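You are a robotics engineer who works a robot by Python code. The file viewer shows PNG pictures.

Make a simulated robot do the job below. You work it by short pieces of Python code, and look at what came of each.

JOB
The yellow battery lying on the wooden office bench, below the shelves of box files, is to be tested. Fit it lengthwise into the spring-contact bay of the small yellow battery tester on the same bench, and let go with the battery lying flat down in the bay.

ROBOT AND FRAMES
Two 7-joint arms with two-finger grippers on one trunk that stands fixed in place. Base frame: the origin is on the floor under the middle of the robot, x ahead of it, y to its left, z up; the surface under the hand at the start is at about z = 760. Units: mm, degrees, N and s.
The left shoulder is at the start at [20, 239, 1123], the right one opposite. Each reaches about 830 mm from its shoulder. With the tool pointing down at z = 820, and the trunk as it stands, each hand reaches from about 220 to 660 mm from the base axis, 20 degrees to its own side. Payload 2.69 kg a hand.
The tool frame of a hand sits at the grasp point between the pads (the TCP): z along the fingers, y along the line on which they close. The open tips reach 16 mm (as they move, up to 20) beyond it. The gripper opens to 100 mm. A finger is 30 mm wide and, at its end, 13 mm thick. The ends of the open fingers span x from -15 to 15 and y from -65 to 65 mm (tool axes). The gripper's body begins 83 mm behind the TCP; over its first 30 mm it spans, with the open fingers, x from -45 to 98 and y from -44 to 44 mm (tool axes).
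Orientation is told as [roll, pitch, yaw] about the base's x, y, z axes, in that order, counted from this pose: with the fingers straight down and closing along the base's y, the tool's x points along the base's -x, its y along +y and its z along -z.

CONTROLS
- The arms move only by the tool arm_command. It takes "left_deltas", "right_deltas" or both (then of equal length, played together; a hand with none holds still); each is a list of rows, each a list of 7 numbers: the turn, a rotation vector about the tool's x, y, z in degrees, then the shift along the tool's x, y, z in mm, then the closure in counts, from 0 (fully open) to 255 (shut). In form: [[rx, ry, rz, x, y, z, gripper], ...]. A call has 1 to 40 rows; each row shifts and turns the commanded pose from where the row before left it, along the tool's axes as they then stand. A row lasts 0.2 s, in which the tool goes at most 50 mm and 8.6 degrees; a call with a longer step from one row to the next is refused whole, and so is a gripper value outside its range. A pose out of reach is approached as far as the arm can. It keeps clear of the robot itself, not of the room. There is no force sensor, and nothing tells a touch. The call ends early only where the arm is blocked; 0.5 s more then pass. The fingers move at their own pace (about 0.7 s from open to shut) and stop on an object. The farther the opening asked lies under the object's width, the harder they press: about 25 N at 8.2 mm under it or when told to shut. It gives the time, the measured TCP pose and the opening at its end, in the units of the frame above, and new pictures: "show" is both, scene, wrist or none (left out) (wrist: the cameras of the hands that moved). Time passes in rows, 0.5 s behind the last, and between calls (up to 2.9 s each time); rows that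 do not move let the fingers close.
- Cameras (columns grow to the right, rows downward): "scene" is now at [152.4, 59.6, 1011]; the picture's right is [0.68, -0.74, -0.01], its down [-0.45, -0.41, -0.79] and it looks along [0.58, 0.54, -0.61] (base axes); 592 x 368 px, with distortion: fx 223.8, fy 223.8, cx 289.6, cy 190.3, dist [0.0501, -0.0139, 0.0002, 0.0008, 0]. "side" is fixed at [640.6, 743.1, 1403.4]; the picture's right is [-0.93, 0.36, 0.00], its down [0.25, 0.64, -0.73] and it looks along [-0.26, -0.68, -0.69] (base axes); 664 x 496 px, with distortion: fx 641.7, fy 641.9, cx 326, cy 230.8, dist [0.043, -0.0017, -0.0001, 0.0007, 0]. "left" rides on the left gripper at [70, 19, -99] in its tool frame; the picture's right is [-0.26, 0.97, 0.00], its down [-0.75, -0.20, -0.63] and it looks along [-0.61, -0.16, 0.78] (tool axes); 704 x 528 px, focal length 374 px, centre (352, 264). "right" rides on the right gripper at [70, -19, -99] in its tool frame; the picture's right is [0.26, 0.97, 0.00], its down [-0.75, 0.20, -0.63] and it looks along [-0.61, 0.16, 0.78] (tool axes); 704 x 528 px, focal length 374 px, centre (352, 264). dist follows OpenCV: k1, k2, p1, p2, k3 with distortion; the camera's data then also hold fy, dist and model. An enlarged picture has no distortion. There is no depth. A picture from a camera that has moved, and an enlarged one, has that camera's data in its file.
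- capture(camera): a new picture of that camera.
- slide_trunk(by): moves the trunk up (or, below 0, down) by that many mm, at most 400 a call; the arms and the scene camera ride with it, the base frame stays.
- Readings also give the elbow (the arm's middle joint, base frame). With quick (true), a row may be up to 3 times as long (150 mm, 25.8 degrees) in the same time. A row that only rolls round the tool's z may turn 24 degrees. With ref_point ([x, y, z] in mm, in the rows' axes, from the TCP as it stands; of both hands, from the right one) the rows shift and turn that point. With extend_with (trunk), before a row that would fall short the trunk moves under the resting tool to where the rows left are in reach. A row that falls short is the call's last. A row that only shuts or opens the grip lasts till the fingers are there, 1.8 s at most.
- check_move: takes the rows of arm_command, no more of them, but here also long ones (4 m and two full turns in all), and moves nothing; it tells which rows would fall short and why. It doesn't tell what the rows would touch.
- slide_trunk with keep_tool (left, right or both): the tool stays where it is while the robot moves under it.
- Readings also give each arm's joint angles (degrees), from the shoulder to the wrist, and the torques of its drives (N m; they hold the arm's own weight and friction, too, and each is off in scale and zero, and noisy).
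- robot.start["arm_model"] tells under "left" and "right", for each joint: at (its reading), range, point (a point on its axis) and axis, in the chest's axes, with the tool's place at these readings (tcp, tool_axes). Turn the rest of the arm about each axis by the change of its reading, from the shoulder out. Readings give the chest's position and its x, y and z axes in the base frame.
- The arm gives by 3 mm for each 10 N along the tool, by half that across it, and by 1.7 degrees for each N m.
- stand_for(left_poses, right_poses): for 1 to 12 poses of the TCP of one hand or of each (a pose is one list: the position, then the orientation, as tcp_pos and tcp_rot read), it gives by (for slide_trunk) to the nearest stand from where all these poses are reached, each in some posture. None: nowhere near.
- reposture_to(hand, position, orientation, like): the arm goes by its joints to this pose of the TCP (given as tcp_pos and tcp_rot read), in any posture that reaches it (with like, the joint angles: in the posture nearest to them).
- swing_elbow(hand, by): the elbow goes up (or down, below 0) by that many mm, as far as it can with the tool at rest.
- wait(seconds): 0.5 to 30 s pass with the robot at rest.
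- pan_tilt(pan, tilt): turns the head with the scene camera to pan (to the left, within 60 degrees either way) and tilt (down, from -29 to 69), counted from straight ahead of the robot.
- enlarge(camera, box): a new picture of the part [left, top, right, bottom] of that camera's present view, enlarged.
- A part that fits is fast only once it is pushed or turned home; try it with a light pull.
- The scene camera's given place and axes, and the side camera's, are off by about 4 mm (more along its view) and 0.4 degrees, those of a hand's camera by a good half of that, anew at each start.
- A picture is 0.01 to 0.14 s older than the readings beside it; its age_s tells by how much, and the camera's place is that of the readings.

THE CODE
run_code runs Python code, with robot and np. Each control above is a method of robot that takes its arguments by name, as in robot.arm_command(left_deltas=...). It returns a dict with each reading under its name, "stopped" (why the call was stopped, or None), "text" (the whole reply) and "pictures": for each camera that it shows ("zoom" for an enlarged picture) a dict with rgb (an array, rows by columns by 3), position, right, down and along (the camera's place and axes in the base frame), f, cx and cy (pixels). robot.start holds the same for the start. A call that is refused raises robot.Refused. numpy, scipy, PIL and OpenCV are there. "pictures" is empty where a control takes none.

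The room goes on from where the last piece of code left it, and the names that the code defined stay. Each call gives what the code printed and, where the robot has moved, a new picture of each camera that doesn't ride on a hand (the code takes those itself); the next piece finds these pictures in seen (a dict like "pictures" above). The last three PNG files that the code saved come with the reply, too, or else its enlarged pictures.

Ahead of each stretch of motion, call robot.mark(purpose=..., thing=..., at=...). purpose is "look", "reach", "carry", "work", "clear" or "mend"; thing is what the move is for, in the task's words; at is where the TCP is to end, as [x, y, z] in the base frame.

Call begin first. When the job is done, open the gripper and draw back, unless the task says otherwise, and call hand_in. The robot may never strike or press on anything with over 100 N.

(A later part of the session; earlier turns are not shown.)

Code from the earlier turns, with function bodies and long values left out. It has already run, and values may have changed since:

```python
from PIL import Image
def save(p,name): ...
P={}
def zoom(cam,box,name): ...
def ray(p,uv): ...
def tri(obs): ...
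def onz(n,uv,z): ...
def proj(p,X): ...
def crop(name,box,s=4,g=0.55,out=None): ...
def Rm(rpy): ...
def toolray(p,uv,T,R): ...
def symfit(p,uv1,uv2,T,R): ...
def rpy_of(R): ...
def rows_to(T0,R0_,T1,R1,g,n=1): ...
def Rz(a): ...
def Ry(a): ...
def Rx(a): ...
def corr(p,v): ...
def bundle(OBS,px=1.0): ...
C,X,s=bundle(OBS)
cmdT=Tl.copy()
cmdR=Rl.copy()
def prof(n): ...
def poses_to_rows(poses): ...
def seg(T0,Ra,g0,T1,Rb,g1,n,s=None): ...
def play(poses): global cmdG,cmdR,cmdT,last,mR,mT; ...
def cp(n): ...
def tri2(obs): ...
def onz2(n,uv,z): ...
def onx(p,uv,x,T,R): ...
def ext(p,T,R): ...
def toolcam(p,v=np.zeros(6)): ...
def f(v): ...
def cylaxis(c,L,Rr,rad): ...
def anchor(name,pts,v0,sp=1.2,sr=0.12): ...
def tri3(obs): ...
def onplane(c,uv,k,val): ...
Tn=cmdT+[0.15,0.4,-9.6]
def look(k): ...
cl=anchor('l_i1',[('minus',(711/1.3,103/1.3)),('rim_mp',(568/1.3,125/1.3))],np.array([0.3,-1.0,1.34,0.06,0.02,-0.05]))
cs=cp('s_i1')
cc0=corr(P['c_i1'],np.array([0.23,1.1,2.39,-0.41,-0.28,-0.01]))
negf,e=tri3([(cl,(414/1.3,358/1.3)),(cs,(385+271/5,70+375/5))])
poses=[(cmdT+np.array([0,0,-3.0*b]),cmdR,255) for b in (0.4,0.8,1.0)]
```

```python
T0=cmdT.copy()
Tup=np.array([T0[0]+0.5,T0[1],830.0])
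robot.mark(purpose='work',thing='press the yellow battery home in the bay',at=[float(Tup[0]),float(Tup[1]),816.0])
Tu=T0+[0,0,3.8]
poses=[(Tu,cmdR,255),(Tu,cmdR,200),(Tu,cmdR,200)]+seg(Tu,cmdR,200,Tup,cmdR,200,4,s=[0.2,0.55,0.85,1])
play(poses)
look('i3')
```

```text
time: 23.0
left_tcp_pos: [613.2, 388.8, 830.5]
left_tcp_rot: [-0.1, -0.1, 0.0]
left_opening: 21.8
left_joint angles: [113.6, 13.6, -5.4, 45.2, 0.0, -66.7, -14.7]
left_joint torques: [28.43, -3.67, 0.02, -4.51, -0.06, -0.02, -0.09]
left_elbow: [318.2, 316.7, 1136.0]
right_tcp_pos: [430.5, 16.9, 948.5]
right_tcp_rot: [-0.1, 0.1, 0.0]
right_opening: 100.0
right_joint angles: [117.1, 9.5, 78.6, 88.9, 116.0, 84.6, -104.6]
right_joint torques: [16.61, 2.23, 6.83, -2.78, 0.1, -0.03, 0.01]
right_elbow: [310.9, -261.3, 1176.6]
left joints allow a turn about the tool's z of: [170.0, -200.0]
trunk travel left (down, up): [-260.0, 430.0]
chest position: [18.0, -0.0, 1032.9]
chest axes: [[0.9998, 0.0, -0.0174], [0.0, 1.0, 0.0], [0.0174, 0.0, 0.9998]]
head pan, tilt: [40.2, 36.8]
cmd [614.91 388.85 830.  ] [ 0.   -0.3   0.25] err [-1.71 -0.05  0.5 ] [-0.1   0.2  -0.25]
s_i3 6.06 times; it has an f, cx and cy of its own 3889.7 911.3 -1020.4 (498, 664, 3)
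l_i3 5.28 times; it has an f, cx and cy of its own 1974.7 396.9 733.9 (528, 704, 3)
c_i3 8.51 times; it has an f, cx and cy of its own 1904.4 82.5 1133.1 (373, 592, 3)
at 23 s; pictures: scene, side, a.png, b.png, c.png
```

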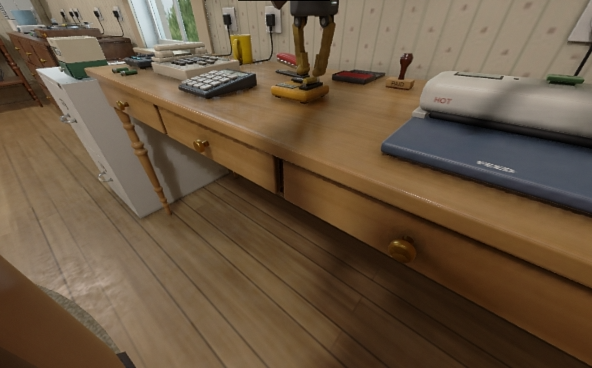

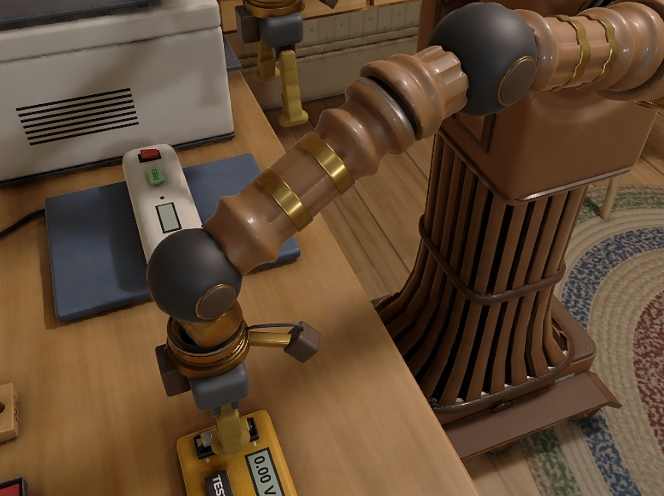

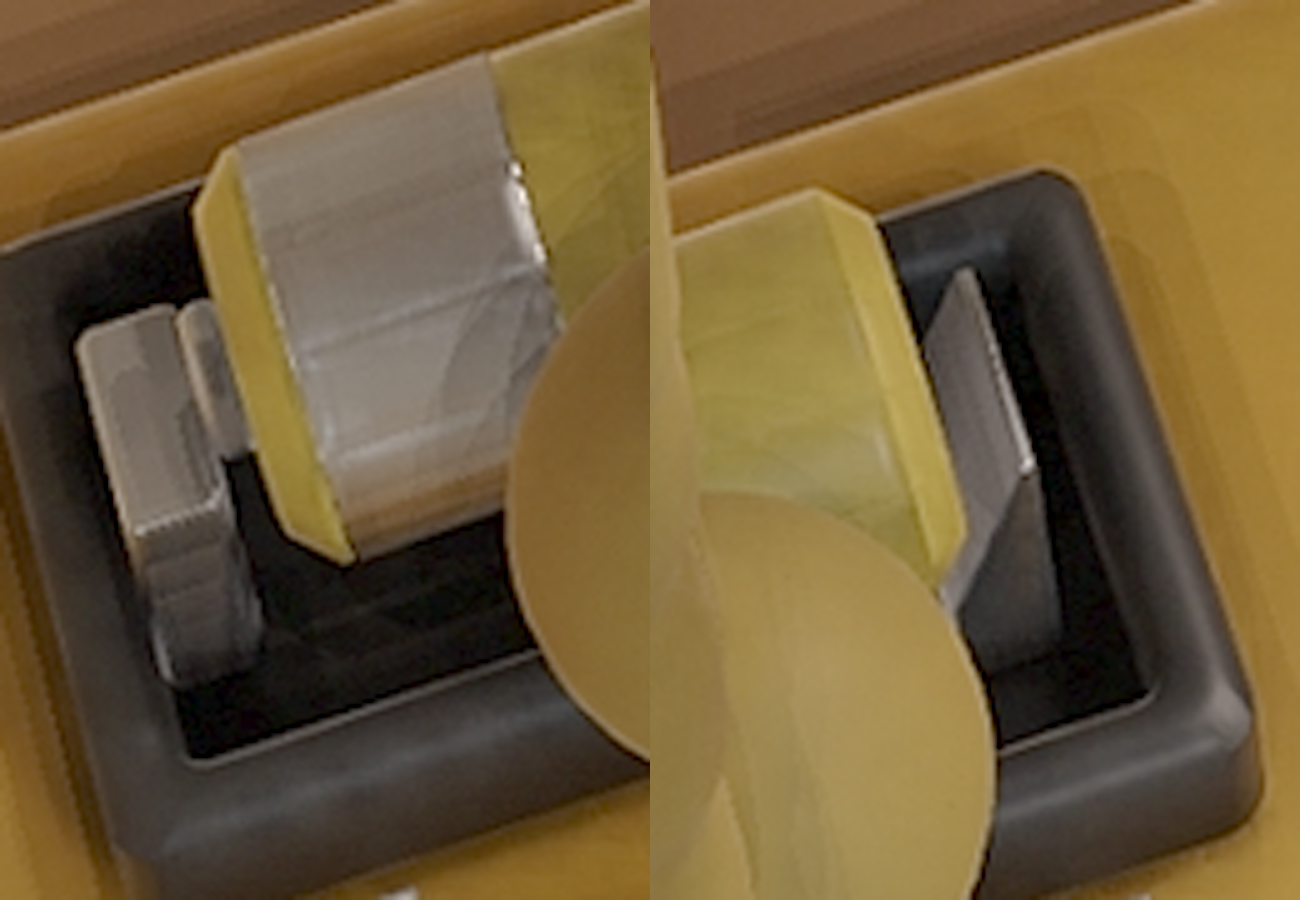

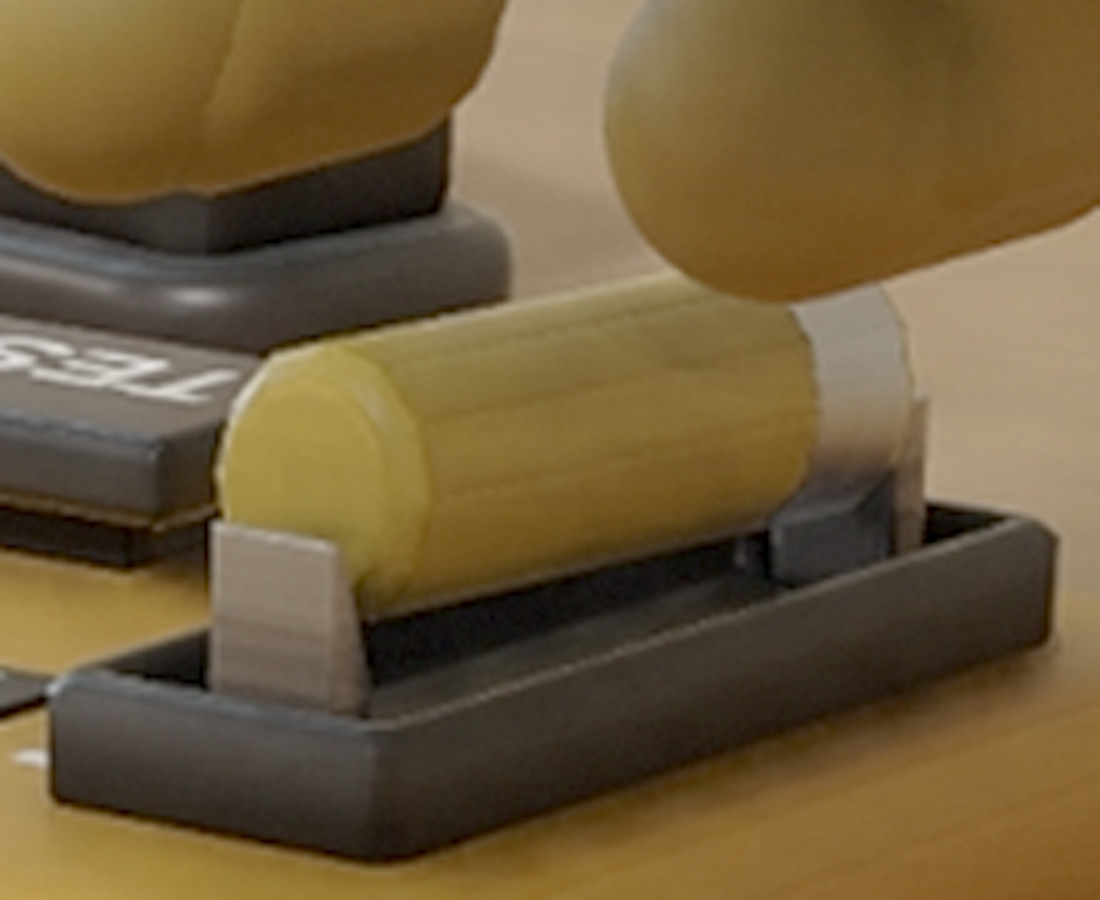

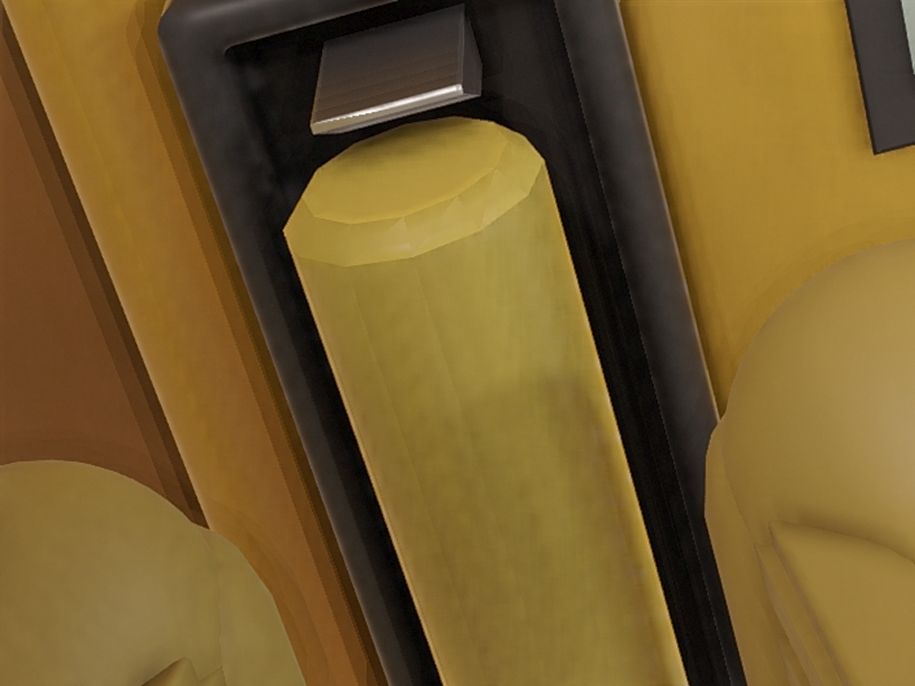

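```python
T0=cmdT.copy()
Tp=np.array([T0[0]+3,T0[1],816.3])
poses=[(T0+[1.5,0,0],cmdR,255),(T0+[3,0,-0.5],cmdR,255)]+seg(T0+[3,0,-0.5],cmdR,255,Tp,cmdR,255,7,s=[0.1,0.27,0.45,0.62,0.78,0.92,1])
print(robot.check_move(left_deltas=poses_to_rows(poses))['text'])
robot.mark(purpose='work',thing='press the yellow battery home in the bay',at=[float(x) for x in Tp])
play(poses)
look('i4')
```

```text
every row is in reach
time: 25.2
left_tcp_pos: [617.3, 388.5, 817.8]
left_tcp_rot: [-0.1, 0.0, 0.4]
left_opening: 0.0
left_joint angles: [111.3, 13.6, -5.1, 43.1, 0.3, -66.7, -14.2]
left_joint torques: [25.66, -3.5, -0.06, -3.41, -0.05, -0.33, -0.05]
left_elbow: [322.8, 315.9, 1118.2]
right_tcp_pos: [430.3, 16.8, 948.6]
right_tcp_rot: [-0.1, 0.1, 0.0]
right_opening: 100.0
right_joint angles: [117.1, 9.5, 78.6, 88.9, 116.0, 84.6, -104.6]
right_joint torques: [16.52, 1.85, 6.67, -2.29, 0.09, -0.01, 0.02]
right_elbow: [310.9, -261.3, 1176.6]
left joints allow a turn about the tool's z of: [160.0, -190.0]
trunk travel left (down, up): [-260.0, 430.0]
chest position: [17.8, -0.1, 1033.0]
chest axes: [[0.9999, 0.0, -0.0172], [0.0, 1.0, 0.0001], [0.0172, -0.0001, 0.9999]]
head pan, tilt: [40.2, 36.8]
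cmd [617.91 388.85 816.3 ] [ 0.   -0.3   0.25] err [-0.61 -0.35  1.5 ] [-0.1   0.3   0.15]
s_i4 6.06 times; it has an f, cx and cy of its own 3889.7 911.3 -1020.4 (498, 664, 3)
l_i4 5.28 times; it has an f, cx and cy of its own 1974.7 396.9 733.9 (528, 704, 3)
c_i4 8.51 times; it has an f, cx and cy of its own 1904.4 82.5 1133.1 (373, 592, 3)
at 25 s; pictures: scene, side, a.png, b.png, c.png
```

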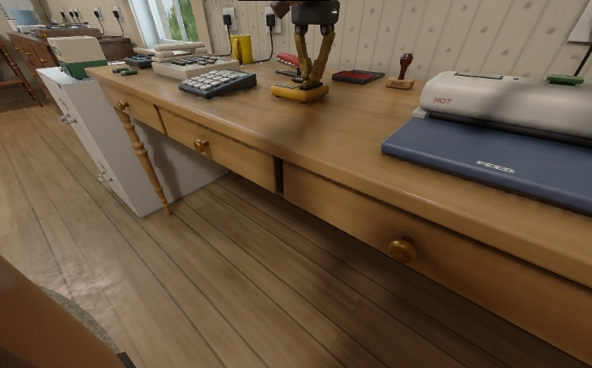

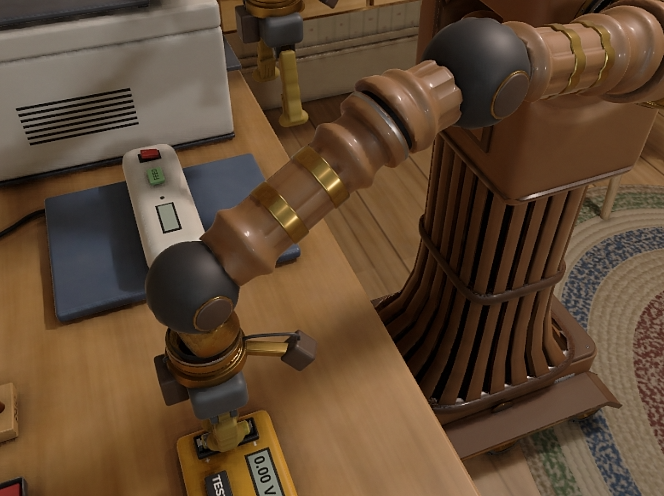

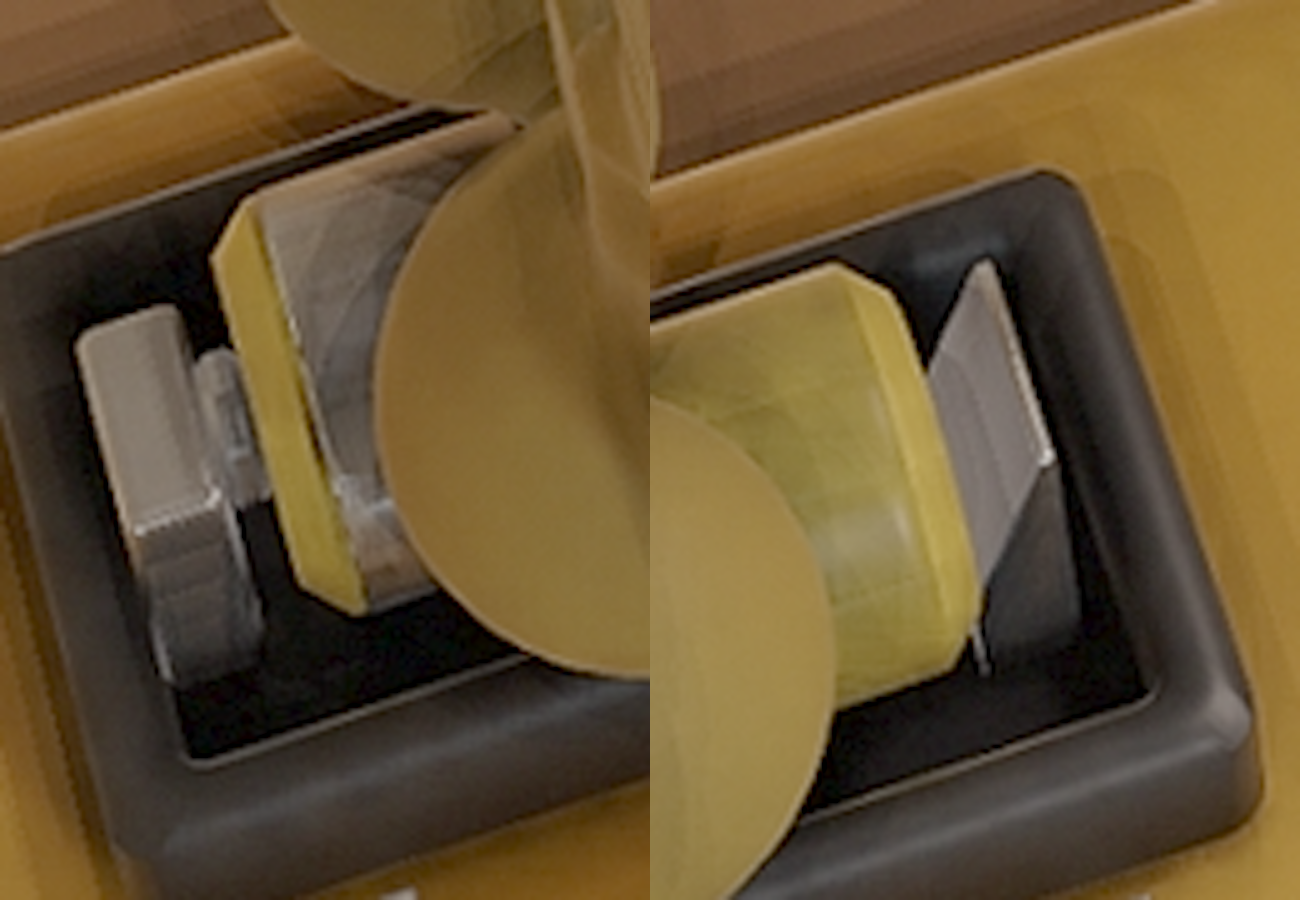

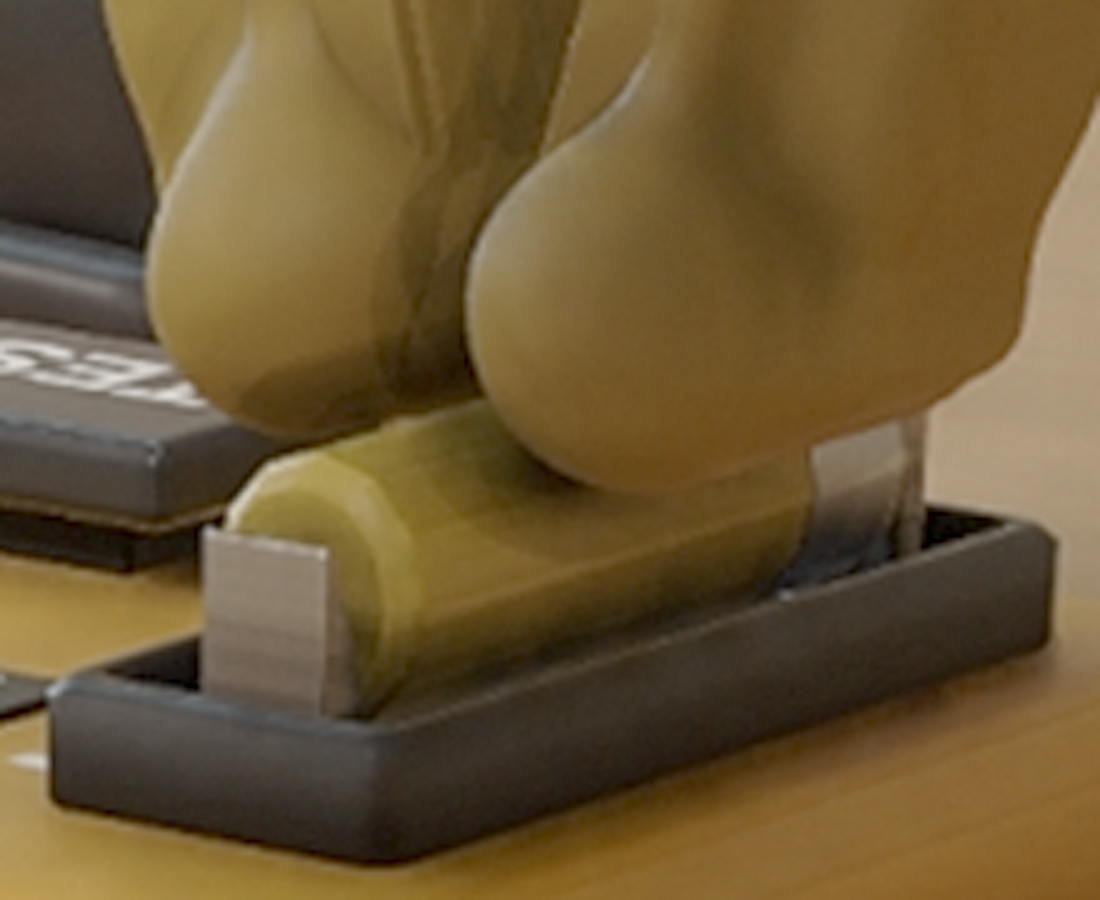

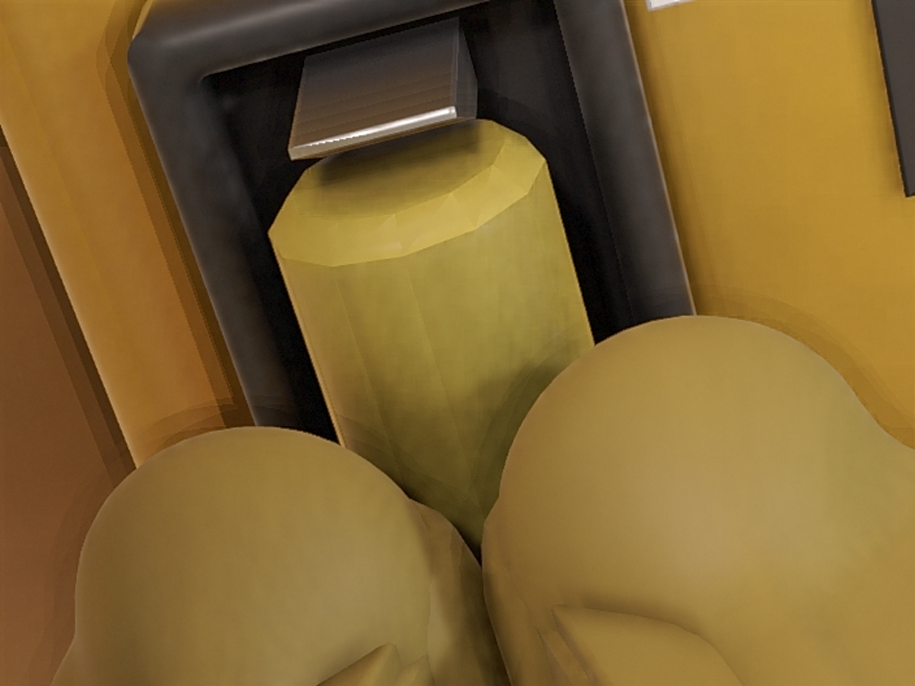

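```python
T0=cmdT.copy()
robot.mark(purpose='work',thing='press the yellow battery home in the bay',at=[float(T0[0]),float(T0[1]),float(T0[2]-5)])
play([(T0+[0,0,-5*b],cmdR,255) for b in (0.3,0.6,0.85,1)])
look('i5')
```

```text
time: 26.0
left_tcp_pos: [617.3, 388.6, 817.4]
left_tcp_rot: [-0.1, -0.1, 0.4]
left_opening: 0.0
left_joint angles: [111.0, 13.7, -5.0, 42.7, 0.4, -66.8, -14.3]
left_joint torques: [20.32, -3.0, 0.37, -2.97, 0.02, 0.3, -0.08]
left_elbow: [321.3, 316.3, 1117.7]
right_tcp_pos: [428.3, 17.1, 948.1]
right_tcp_rot: [-0.1, 0.0, 0.0]
right_opening: 100.0
right_joint angles: [117.1, 9.5, 78.6, 88.9, 116.0, 84.5, -104.6]
right_joint torques: [16.57, 1.84, 6.91, -2.85, 0.11, -0.04, 0.01]
right_elbow: [310.9, -261.3, 1176.6]
left joints allow a turn about the tool's z of: [160.0, -190.0]
trunk travel left (down, up): [-260.0, 430.0]
chest position: [17.1, 0.3, 1033.9]
chest axes: [[0.9999, 0.0, -0.0164], [0.0, 1.0, 0.0005], [0.0164, -0.0005, 0.9999]]
head pan, tilt: [40.2, 36.8]
cmd [617.91 388.85 811.3 ] [ 0.   -0.3   0.25] err [-0.61 -0.25  6.1 ] [-0.1   0.2   0.15]
s_i5 6.06 times; it has an f, cx and cy of its own 3889.7 911.3 -1020.4 (498, 664, 3)
l_i5 5.28 times; it has an f, cx and cy of its own 1974.7 396.9 733.9 (528, 704, 3)
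c_i5 8.51 times; it has an f, cx and cy of its own 1904.4 82.5 1133.1 (373, 592, 3)
at 26 s; pictures: scene, side, a.png, b.png, c.png
```

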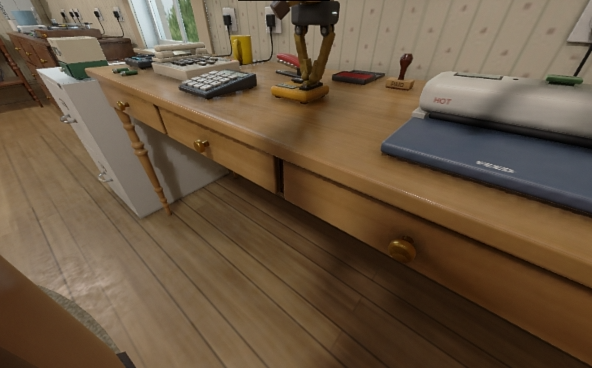

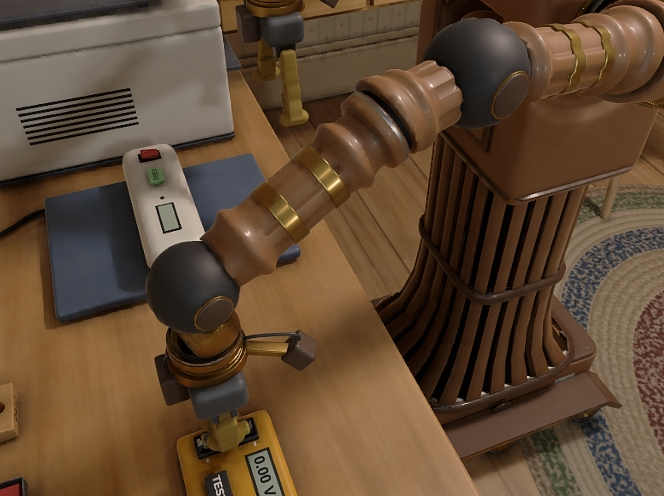

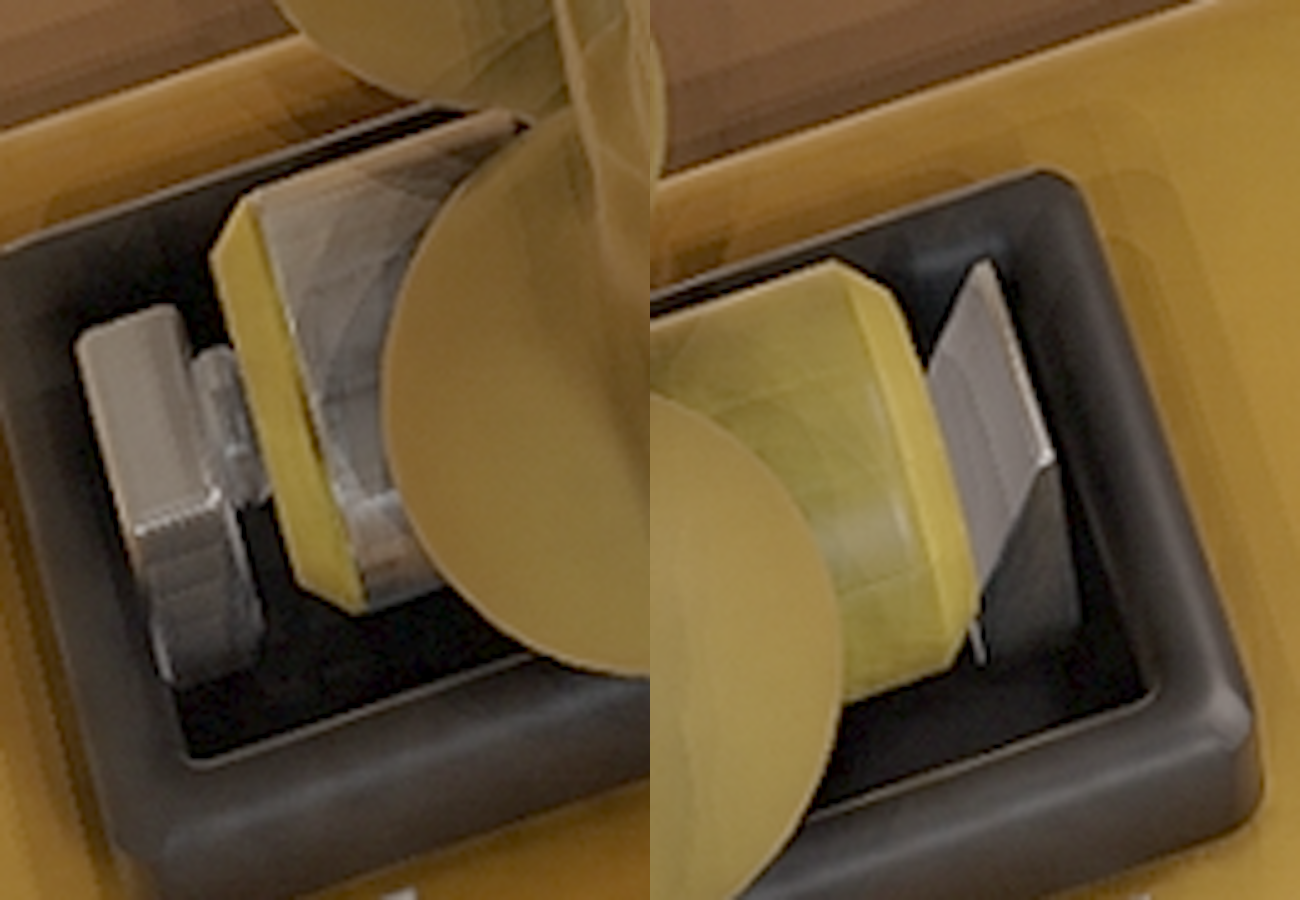

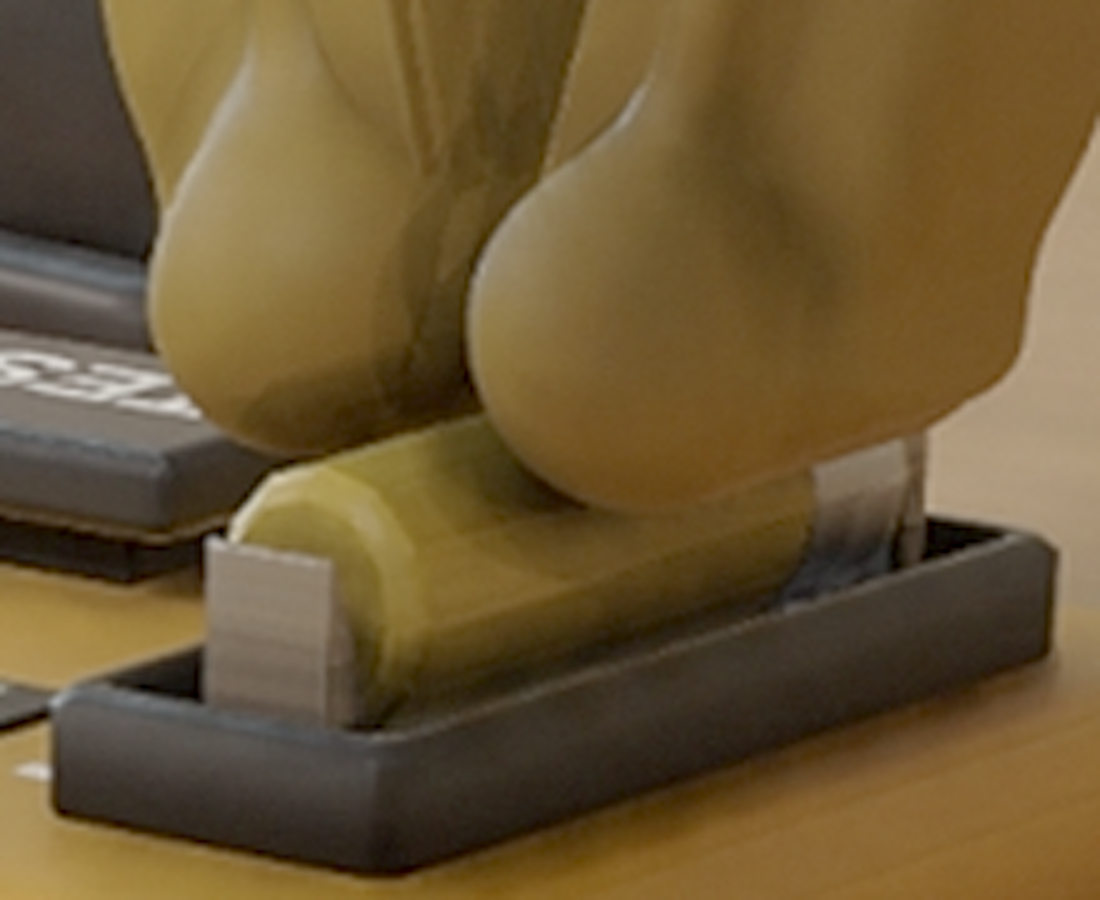

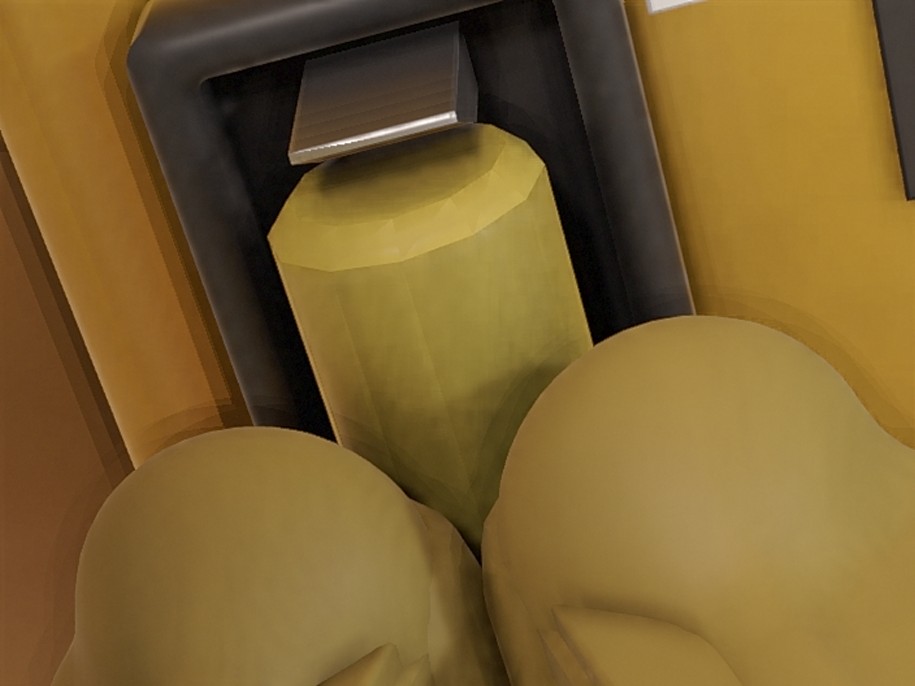

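```python
cb=cp('c_bay')
print('post base',[onplane(cb,(270+u/5,130+v/5),0,643.5) for u,v in [(730,250),(808,274)]])
print('floor/wall scene',[onplane(cb,(270+u/5,130+v/5),1,397.7) for u,v in [(365,375),(500,308),(660,232)]])
cs0=cp('s_bay')
print('floor/wall side',[onplane(cs0,(100+u/2.5,90+v/2.5),1,380.0) for u,v in [(170,352),(500,243),(765,155)]])
print('post base side',onplane(cs0,(100+140/2.5,90+540/2.5),1,392.8),'leaf base',onplane(cs0,(100+880/2.5,90+282/2.5),1,392.8))
cv=corr(P['c_ov'],np.array([0.22,1.09,2.39,-0.41,-0.28,-0.01]))
print('floor/wall scene2',[onplane(cv,(150+u/5,120+v/5),1,397.7) for u,v in [(385,685),(520,632),(690,570)]])
cs=cp('s_i5')
cc=anchor('c_i5',[('minus',(150+35/5,120+771/5))],np.array([0.22,1.09,2.39,-0.41,-0.28,-0.01]))
print('neg (side)',[onplane(cs,(385+283/5,70+455/5),1,y) for y in (388.4,388.8,389.2)])
print('nub (side)',[onplane(cs,(115+213/5,170+432/5),1,y) for y in (388.4,388.8,389.2)])
print('top (scene)',onplane(cc,(150+320/5,120+463/5),1,388.8),onplane(cc,(150+470/5,120+417/5),1,388.8))
c3=corr(P['c_i3'],np.array([0.22,1.09,2.39,-0.41,-0.28,-0.01]))
print('top before (scene)',onplane(c3,(150+320/5,120+343/5),1,388.8),onplane(c3,(150+660/5,120+272/5),1,388.8))
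print('leaf',onplane(cs,(385+398/5,70+462/5),1,392.74))
crop('r_bay',(190,180,500,450),3,0.35,'a.png')
crop('s_bay1',(100,90,520,370),2.5,0.35,'b.png')
crop('c_ov',(150,180,370,300),5,0.35,'c.png')
```

```text
post base [array([643.5 , 392.47, 784.29]), array([643.5 , 386.39, 784.23])]
floor/wall scene [array([612.23, 397.7 , 784.08]), array([626.13, 397.7 , 784.27]), array([643.13, 397.7 , 784.28])]
floor/wall side [array([640.7 , 380.  , 784.87]), array([617.37, 380.  , 784.66]), array([598.31, 380.  , 784.56])]
post base side [645.76 392.8  784.67] leaf base [593.55 392.8  785.49]
floor/wall scene2 [array([613.13, 397.7 , 784.17]), array([625.77, 397.7 , 784.59]), array([642.22, 397.7 , 784.88])]
c_i5 [ 0.86  1.36  2.49 -0.44 -0.22  0.02] [0.12 0.05]
neg (side) [array([593.57, 388.4 , 792.29]), array([593.62, 388.8 , 792.98]), array([593.68, 389.2 , 793.67])]
nub (side) [array([643.43, 388.4 , 792.36]), array([643.43, 388.8 , 793.05]), array([643.43, 389.2 , 793.74])]
top (scene) [596.5  388.8  799.76] [609.92 388.8  799.75]
top before (scene) [594.33 388.8  805.88] [625.08 388.8  804.38]
leaf [590.32 392.74 796.9 ]
at 26 s; pictures: a.png, b.png, c.png
```

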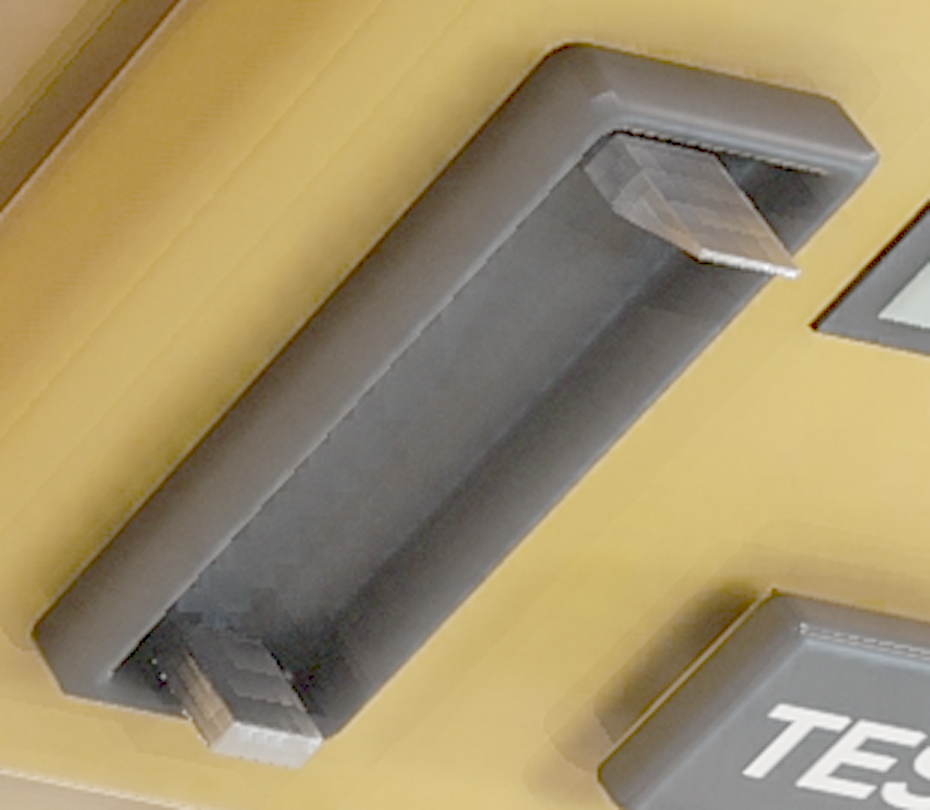

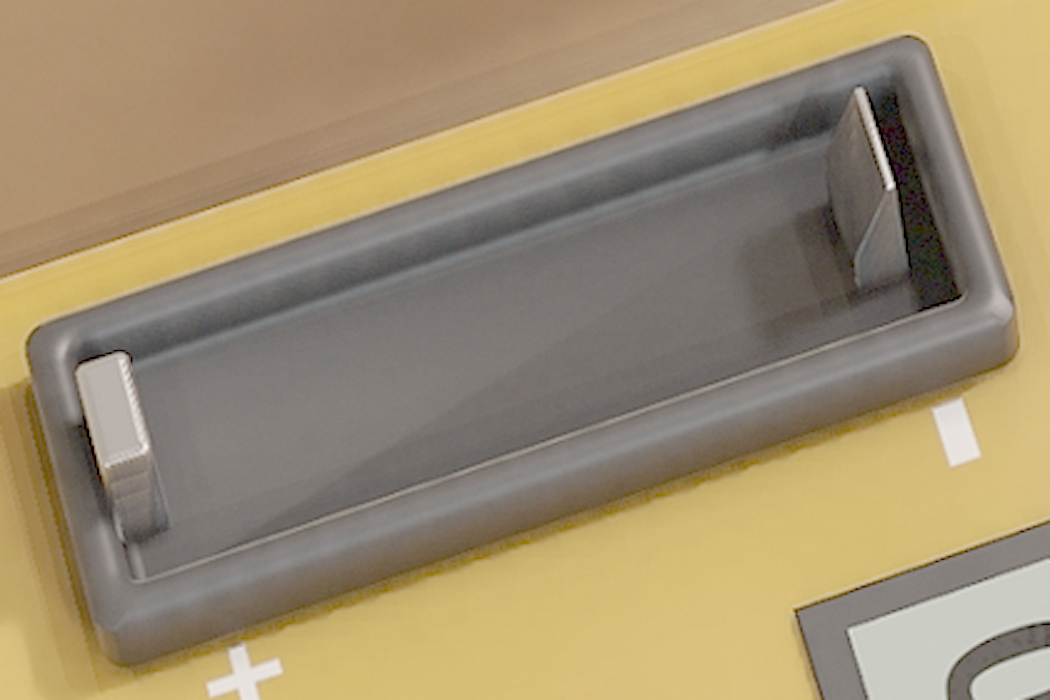

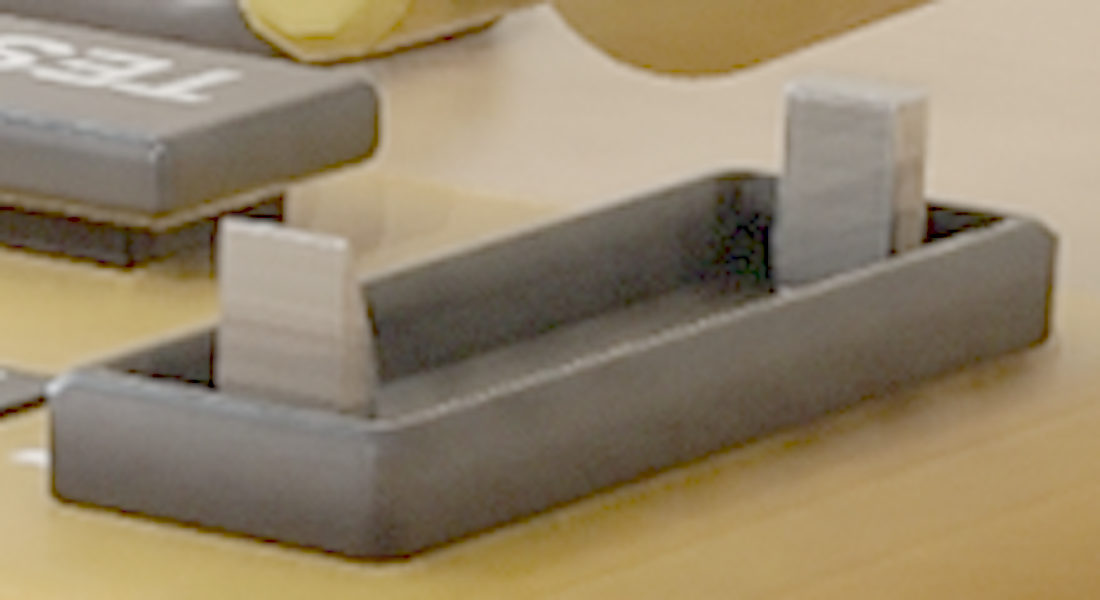

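```python
T0=cmdT.copy()
Te=np.array([545,385,920.0])
robot.mark(purpose='clear',thing='yellow battery in the battery tester',at=[float(x) for x in Te])
way=[(0,6,255),(0,16,255),(0.03,31,230),(0.14,49,170),(0.33,67,110),(0.56,83,50),(0.78,96,0),(0.93,105,0),(1,Te[2]-T0[2],0)]
poses=[(np.r_[T0[:2]+(Te[:2]-T0[:2])*a,T0[2]+dz],cmdR,g) for a,dz,g in way]
print(robot.check_move(left_deltas=poses_to_rows(poses))['text'])
play(poses)
zoom('side',[175,400,285,483],'s_end')
zoom('scene',[268,62,336,108],'c_end')
r=robot.capture(camera='left');P['l_end']=r['pictures']['left']
uv=proj(P['l_end'],[618,410,790]);u,v=int(uv[0]),int(uv[1])
zoom('left',[u-130,v-100,u+130,v+100],'l_endz')
```

```text
every row is in reach
time: 28.3
left_tcp_pos: [544.8, 385.0, 920.9]
left_tcp_rot: [-0.1, -0.3, 0.4]
left_opening: 99.7
left_joint angles: [137.2, 12.8, -9.5, 72.7, -2.6, -61.8, -14.0]
left_joint torques: [23.68, -5.02, 0.38, -4.73, -0.06, -0.18, -0.1]
left_elbow: [254.6, 315.6, 1244.6]
right_tcp_pos: [431.5, 17.6, 949.6]
right_tcp_rot: [-0.1, 0.1, 0.0]
right_opening: 100.0
right_joint angles: [117.1, 9.5, 78.6, 88.8, 116.1, 84.6, -104.6]
right_joint torques: [16.79, 2.25, 7.01, -2.16, 0.09, -0.06, 0.04]
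right_elbow: [307.2, -264.9, 1171.0]
left joints allow a turn about the tool's z of: [180.0, -220.0]
trunk travel left (down, up): [-260.0, 430.0]
chest position: [17.7, 0.3, 1032.2]
chest axes: [[0.9998, 0.0, -0.0173], [0.0, 1.0, 0.0], [0.0173, 0.0, 0.9998]]
head pan, tilt: [40.2, 36.8]
cmd [545. 385. 920.] [ 0.   -0.3   0.25] err [-0.2  0.   0.9] [-0.1  -0.    0.15]
s_end 6.06 times; it has an f, cx and cy of its own 3889.7 911.3 -1020.4 (498, 664, 3)
c_end 8.31 times; it has an f, cx and cy of its own 1860.4 194.2 1051.3 (373, 592, 3)
l_endz 2.64 times; it has an f, cx and cy of its own 987.3 196.2 409.2 (528, 704, 3)
at 28 s; pictures: scene, side, s_end.png, c_end.png, l_endz.png
```

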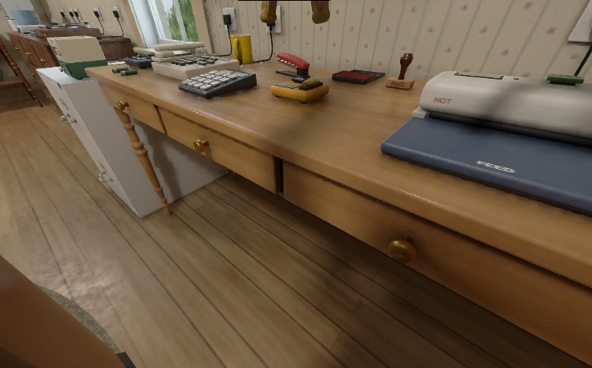

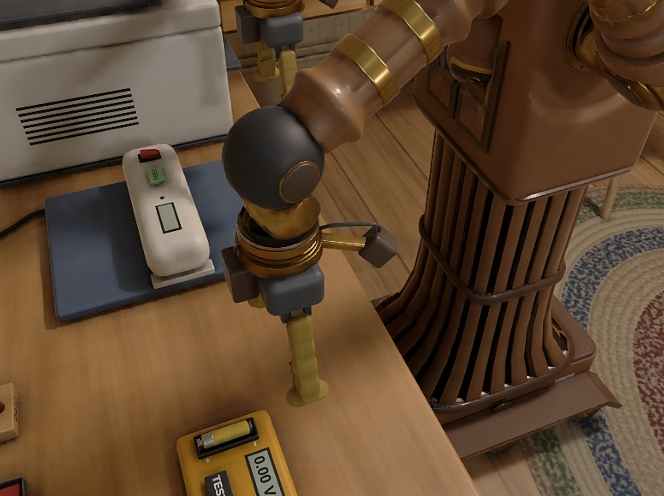

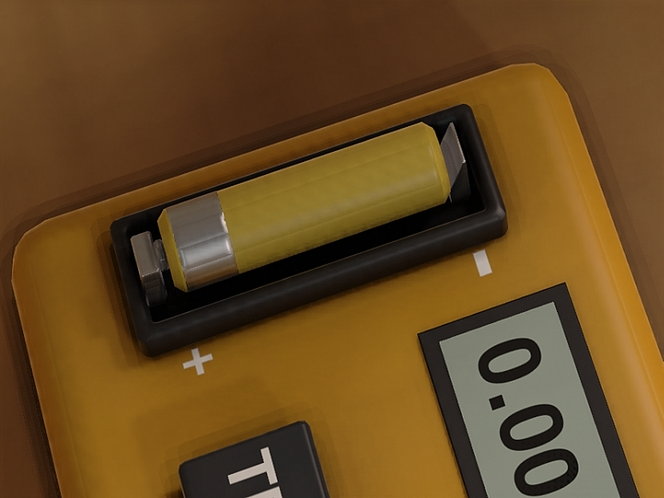

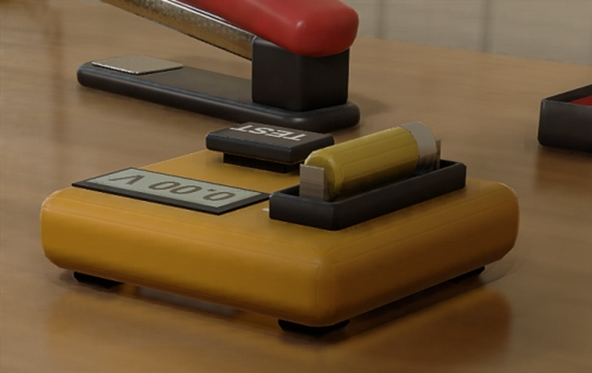

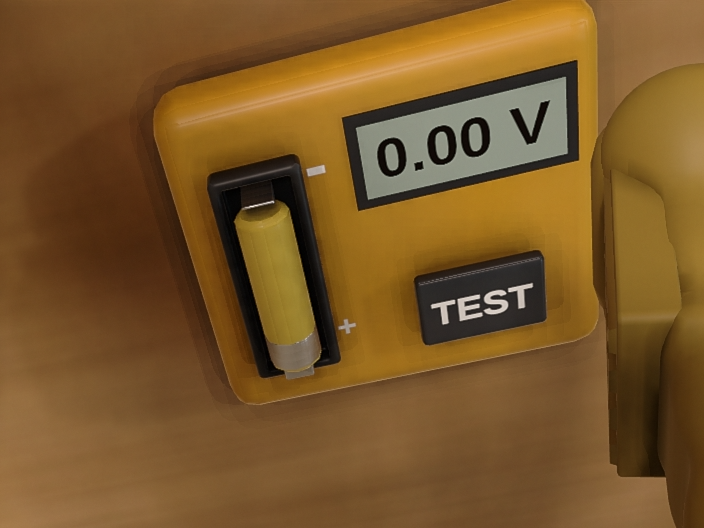

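Request:
hand_in()

```text
Handed in.
```

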